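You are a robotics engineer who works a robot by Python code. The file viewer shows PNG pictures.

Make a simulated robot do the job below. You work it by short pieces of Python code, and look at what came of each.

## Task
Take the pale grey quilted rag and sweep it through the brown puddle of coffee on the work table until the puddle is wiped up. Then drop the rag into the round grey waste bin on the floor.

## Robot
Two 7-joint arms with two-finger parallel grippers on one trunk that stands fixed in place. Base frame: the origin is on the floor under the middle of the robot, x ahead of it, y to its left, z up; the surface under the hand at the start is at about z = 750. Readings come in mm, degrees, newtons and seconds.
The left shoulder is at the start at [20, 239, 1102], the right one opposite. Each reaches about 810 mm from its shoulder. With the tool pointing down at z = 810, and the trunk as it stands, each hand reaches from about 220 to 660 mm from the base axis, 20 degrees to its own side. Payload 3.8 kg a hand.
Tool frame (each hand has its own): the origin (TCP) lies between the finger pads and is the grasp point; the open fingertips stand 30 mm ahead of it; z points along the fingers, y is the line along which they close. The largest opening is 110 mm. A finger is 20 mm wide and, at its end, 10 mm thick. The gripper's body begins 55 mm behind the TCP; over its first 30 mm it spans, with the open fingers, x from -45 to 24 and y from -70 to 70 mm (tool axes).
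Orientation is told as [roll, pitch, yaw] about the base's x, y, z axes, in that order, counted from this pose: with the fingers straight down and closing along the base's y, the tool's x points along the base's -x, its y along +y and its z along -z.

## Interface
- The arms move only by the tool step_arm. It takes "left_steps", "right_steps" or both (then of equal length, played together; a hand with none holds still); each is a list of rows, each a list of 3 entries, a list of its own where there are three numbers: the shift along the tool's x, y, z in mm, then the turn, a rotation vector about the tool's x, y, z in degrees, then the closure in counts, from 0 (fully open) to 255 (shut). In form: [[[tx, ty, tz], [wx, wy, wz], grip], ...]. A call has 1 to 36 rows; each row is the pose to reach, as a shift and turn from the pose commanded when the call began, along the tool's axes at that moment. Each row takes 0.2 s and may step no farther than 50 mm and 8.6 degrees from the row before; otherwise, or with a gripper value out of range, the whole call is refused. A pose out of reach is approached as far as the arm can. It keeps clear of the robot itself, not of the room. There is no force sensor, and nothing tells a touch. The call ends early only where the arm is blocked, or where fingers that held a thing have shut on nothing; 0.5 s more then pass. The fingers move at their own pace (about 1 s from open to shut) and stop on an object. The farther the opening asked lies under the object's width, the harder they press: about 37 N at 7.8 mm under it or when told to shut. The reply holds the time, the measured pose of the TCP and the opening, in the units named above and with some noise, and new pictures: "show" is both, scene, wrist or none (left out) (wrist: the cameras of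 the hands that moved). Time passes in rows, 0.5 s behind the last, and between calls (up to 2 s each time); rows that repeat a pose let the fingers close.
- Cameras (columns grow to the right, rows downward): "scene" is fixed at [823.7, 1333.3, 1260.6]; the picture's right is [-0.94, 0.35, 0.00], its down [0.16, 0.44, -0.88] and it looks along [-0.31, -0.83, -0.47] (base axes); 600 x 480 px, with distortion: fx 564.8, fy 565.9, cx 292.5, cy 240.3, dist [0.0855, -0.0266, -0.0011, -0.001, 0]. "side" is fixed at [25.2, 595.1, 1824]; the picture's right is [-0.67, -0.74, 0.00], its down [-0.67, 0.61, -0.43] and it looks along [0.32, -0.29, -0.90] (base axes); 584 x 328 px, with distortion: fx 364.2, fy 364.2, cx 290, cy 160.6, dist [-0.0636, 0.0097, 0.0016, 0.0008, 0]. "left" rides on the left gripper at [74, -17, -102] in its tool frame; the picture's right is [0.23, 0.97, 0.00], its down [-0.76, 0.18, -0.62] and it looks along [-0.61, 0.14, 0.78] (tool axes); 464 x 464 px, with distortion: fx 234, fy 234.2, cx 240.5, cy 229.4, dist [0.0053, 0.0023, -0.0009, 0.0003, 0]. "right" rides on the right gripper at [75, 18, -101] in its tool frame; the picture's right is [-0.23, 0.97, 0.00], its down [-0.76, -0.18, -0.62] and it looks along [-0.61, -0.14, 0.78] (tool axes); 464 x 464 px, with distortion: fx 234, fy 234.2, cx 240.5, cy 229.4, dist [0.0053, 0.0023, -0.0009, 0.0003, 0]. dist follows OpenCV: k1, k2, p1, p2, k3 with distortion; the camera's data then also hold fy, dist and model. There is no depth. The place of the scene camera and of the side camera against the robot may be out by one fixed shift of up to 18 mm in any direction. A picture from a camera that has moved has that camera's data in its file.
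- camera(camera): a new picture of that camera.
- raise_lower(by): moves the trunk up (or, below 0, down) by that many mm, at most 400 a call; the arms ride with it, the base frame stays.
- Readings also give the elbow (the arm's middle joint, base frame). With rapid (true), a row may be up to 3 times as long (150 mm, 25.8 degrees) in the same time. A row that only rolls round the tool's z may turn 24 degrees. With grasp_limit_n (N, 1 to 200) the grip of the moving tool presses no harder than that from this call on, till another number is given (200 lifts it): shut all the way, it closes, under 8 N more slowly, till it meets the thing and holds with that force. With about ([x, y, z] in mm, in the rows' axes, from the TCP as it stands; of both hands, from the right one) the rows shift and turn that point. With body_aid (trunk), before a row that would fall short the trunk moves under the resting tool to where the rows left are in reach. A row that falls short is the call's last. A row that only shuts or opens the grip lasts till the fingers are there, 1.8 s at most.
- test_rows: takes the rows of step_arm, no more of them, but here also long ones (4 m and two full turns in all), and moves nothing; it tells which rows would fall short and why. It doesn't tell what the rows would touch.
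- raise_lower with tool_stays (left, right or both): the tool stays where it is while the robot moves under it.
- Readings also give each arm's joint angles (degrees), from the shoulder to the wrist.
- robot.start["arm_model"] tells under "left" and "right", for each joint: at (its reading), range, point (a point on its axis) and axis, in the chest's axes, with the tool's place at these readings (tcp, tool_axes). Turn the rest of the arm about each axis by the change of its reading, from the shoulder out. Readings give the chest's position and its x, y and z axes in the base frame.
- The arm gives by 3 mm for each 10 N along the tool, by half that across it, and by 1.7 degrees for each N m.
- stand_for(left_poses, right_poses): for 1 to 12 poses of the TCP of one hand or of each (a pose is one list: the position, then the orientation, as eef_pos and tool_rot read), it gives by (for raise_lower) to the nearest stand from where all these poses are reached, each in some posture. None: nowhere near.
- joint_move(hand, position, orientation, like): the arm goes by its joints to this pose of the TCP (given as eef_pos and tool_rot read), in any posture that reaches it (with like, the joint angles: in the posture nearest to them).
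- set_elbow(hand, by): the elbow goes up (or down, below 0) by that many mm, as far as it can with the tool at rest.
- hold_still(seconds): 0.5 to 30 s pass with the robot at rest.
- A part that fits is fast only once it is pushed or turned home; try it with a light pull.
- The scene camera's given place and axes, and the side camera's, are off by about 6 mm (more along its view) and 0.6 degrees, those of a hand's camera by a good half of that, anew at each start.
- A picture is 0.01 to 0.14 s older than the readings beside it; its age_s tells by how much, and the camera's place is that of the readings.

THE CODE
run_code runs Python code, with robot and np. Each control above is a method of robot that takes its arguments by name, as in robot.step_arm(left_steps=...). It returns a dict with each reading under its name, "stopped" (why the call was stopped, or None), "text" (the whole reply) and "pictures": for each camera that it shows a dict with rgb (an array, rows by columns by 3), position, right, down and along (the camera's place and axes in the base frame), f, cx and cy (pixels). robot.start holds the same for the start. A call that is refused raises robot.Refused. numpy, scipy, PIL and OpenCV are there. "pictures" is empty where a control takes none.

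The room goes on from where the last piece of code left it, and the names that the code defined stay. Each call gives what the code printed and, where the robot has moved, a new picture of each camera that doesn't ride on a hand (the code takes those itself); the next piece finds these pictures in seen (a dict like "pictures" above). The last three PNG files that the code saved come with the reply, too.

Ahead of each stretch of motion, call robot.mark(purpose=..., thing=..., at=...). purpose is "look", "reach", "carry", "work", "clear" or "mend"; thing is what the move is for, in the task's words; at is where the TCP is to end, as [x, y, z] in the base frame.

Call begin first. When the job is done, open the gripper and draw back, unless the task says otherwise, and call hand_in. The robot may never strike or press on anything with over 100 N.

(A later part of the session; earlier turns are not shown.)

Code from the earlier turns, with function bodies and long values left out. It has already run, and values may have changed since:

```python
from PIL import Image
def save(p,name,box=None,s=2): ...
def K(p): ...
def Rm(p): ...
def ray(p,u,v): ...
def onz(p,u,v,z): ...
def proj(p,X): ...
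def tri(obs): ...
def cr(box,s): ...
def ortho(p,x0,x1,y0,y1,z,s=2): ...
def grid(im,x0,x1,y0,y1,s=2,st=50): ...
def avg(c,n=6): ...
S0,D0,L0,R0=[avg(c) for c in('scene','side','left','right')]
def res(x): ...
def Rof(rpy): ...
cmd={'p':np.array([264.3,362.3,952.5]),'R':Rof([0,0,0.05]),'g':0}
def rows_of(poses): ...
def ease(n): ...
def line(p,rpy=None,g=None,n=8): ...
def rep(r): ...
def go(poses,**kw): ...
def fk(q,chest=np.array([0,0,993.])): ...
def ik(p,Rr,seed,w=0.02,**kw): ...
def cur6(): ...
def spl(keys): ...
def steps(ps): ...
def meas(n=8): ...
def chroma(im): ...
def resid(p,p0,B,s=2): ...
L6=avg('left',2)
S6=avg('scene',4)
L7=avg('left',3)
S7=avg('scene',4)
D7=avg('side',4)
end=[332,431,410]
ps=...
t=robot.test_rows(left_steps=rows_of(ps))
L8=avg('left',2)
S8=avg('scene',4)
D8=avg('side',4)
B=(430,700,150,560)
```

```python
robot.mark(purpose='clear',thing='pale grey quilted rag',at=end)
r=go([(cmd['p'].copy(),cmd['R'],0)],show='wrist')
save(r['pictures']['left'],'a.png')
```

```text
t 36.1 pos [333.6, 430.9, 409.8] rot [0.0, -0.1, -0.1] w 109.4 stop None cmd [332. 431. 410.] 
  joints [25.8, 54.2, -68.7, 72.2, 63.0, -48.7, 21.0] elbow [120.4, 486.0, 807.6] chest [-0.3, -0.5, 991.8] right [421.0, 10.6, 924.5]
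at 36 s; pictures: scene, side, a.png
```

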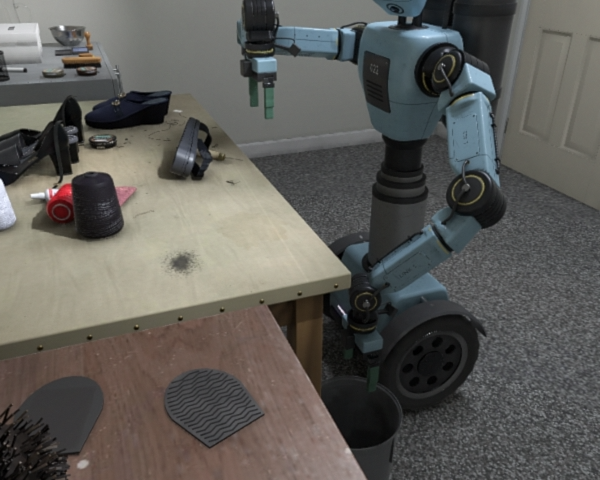

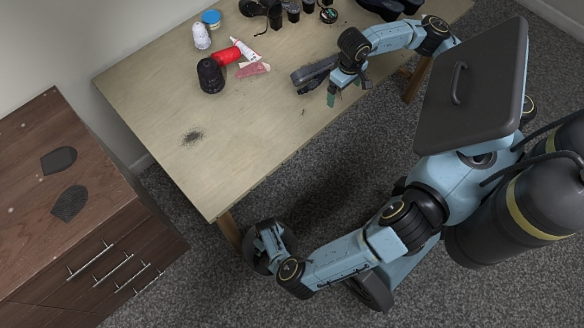

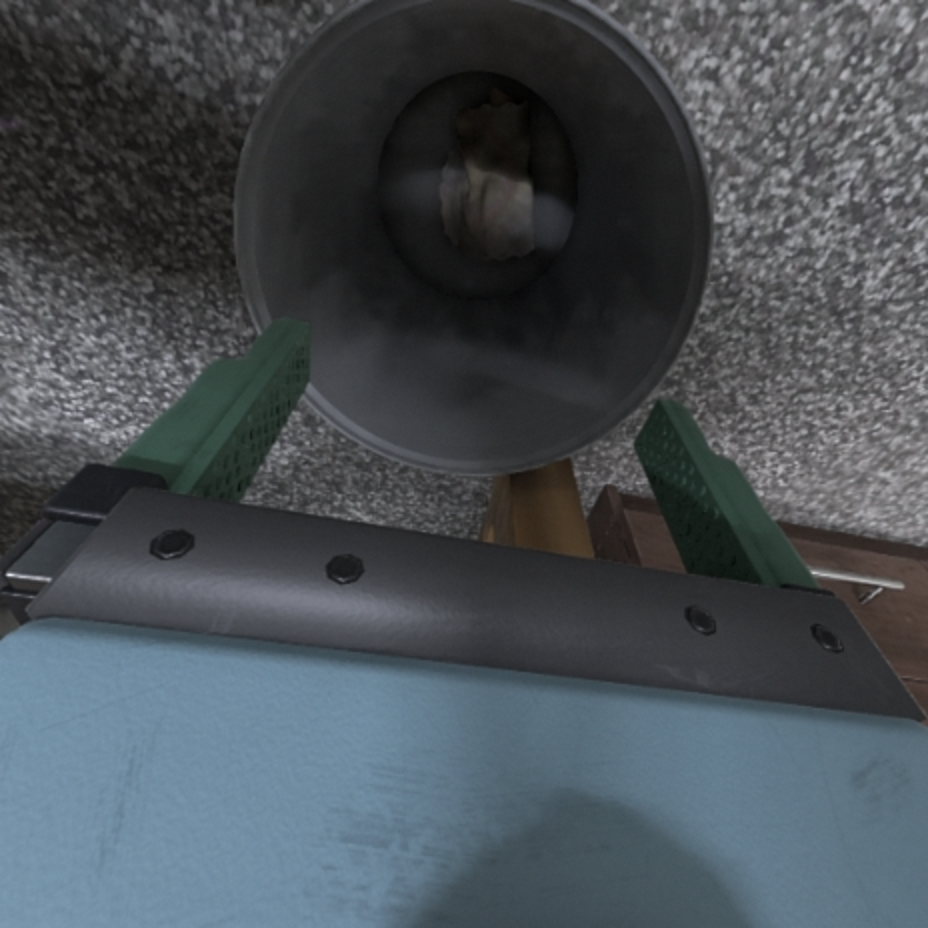

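```python
end=[300,425,640]
ps=line(end,[0,0,0],0,n=9)
t=robot.test_rows(left_steps=rows_of(ps));print(t['text'],steps(ps))
assert 'every row' in t['text']
robot.mark(purpose='clear',thing='round grey waste bin',at=end)
r=go(ps,show='wrist')
save(r['pictures']['left'],'a.png')
S9=avg('scene',4);D9=avg('side',4)
save(np.hstack([S0['rgb'][60:360,:360],S9['rgb'][60:360,:360]]),'b.png',s=2)
save(np.hstack([D0['rgb'][:230,150:380],D9['rgb'][:230,150:380]]),'c.png',s=3)
```

```text
every row is in reach (np.float64(40.3), np.float64(0.0))
t 38.3 pos [299.7, 426.2, 640.8] rot [0.0, -0.1, -0.1] w 109.4 stop None cmd [300. 425. 640.] 
  joints [30.8, 84.9, -59.1, 117.3, 72.0, -67.4, 34.6] elbow [59.6, 558.6, 952.1] chest [-0.3, -0.5, 991.8] right [420.9, 10.6, 924.4]
at 38 s; pictures: scene, side, a.png, b.png, c.png
```

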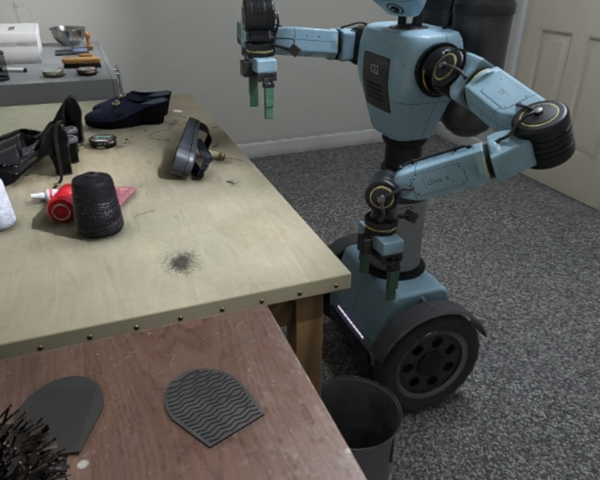

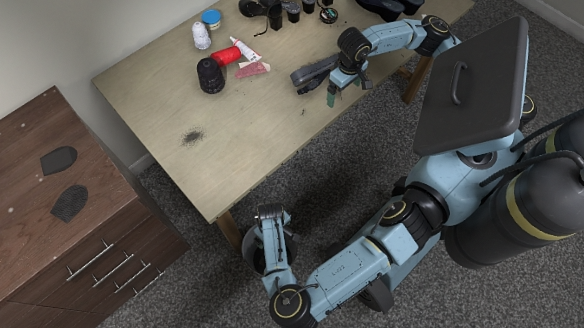

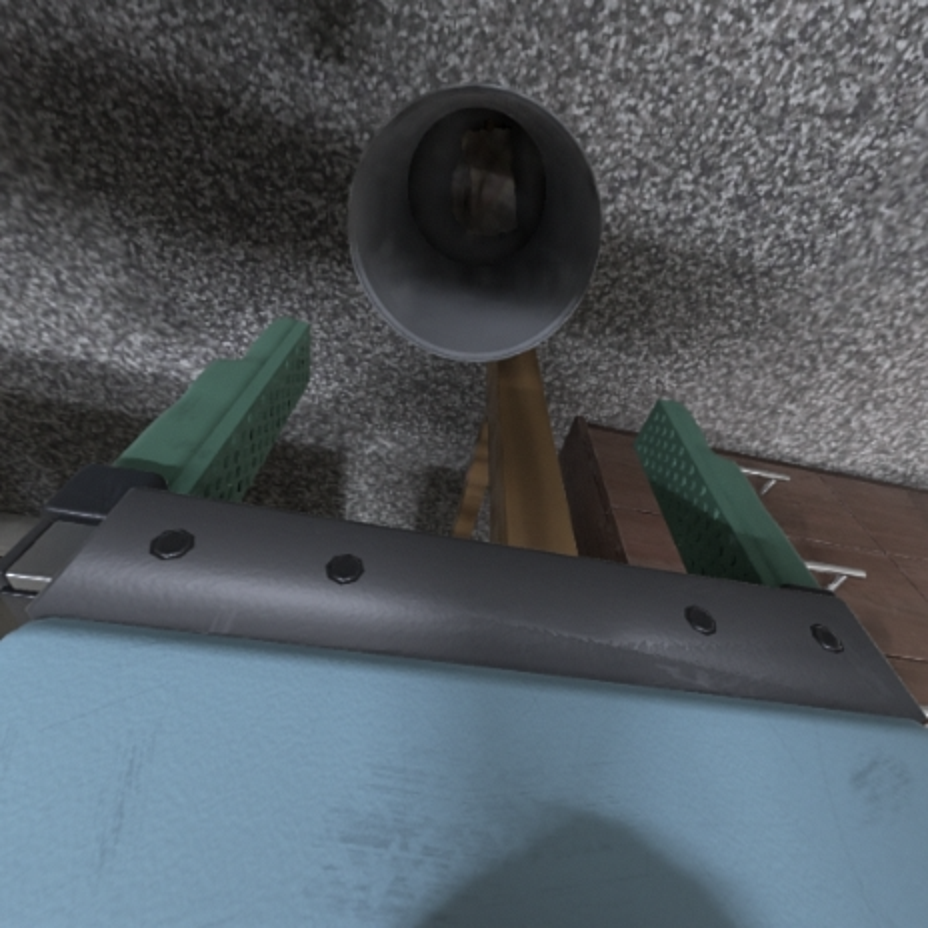

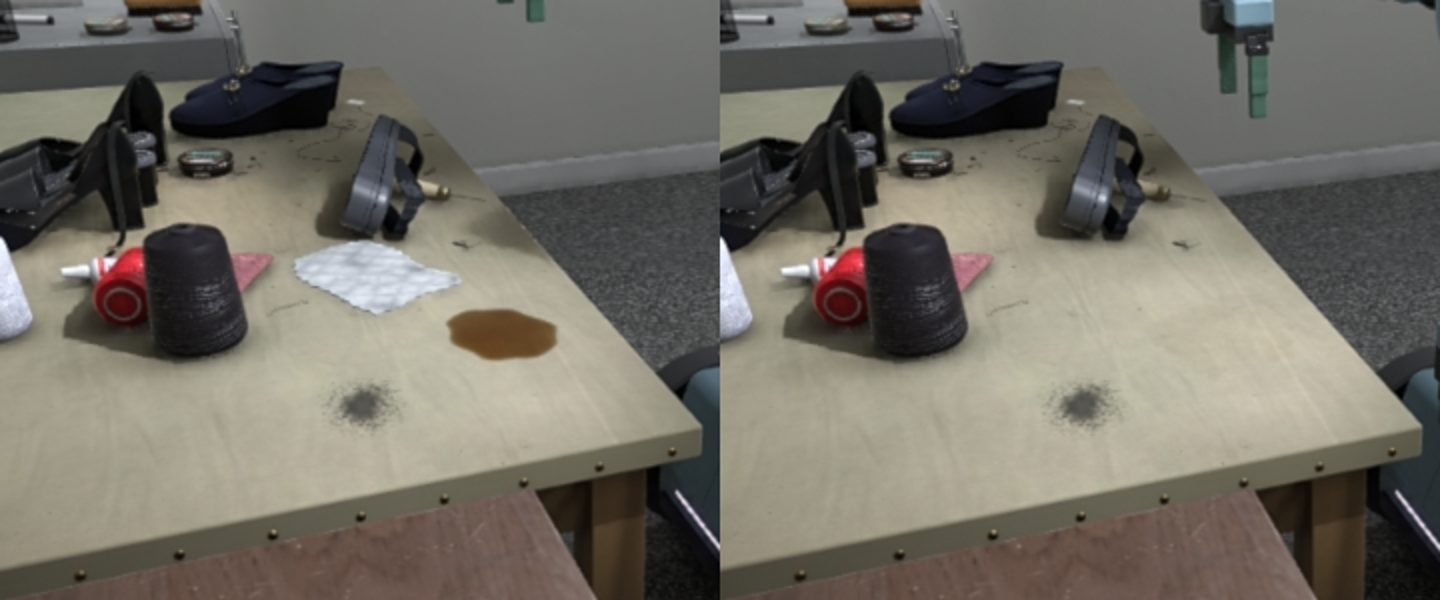

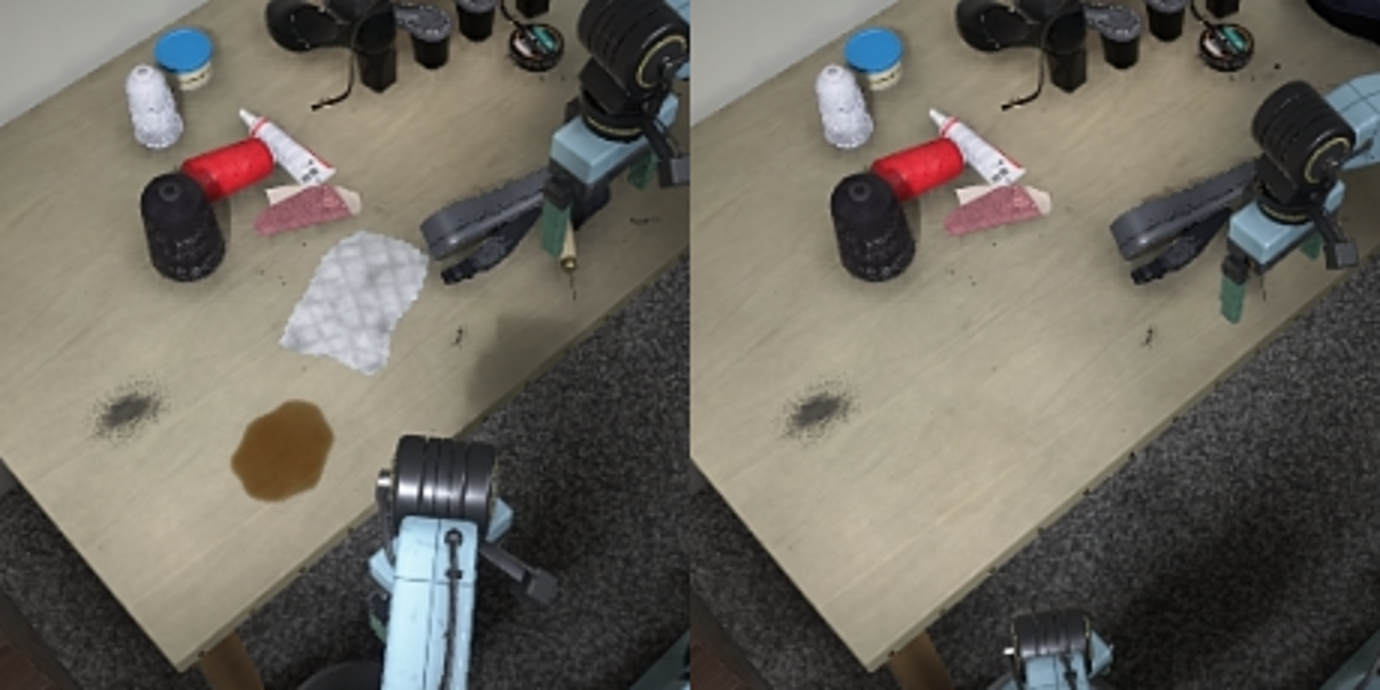

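Request:
hand_in()

```text
Handed in.
```

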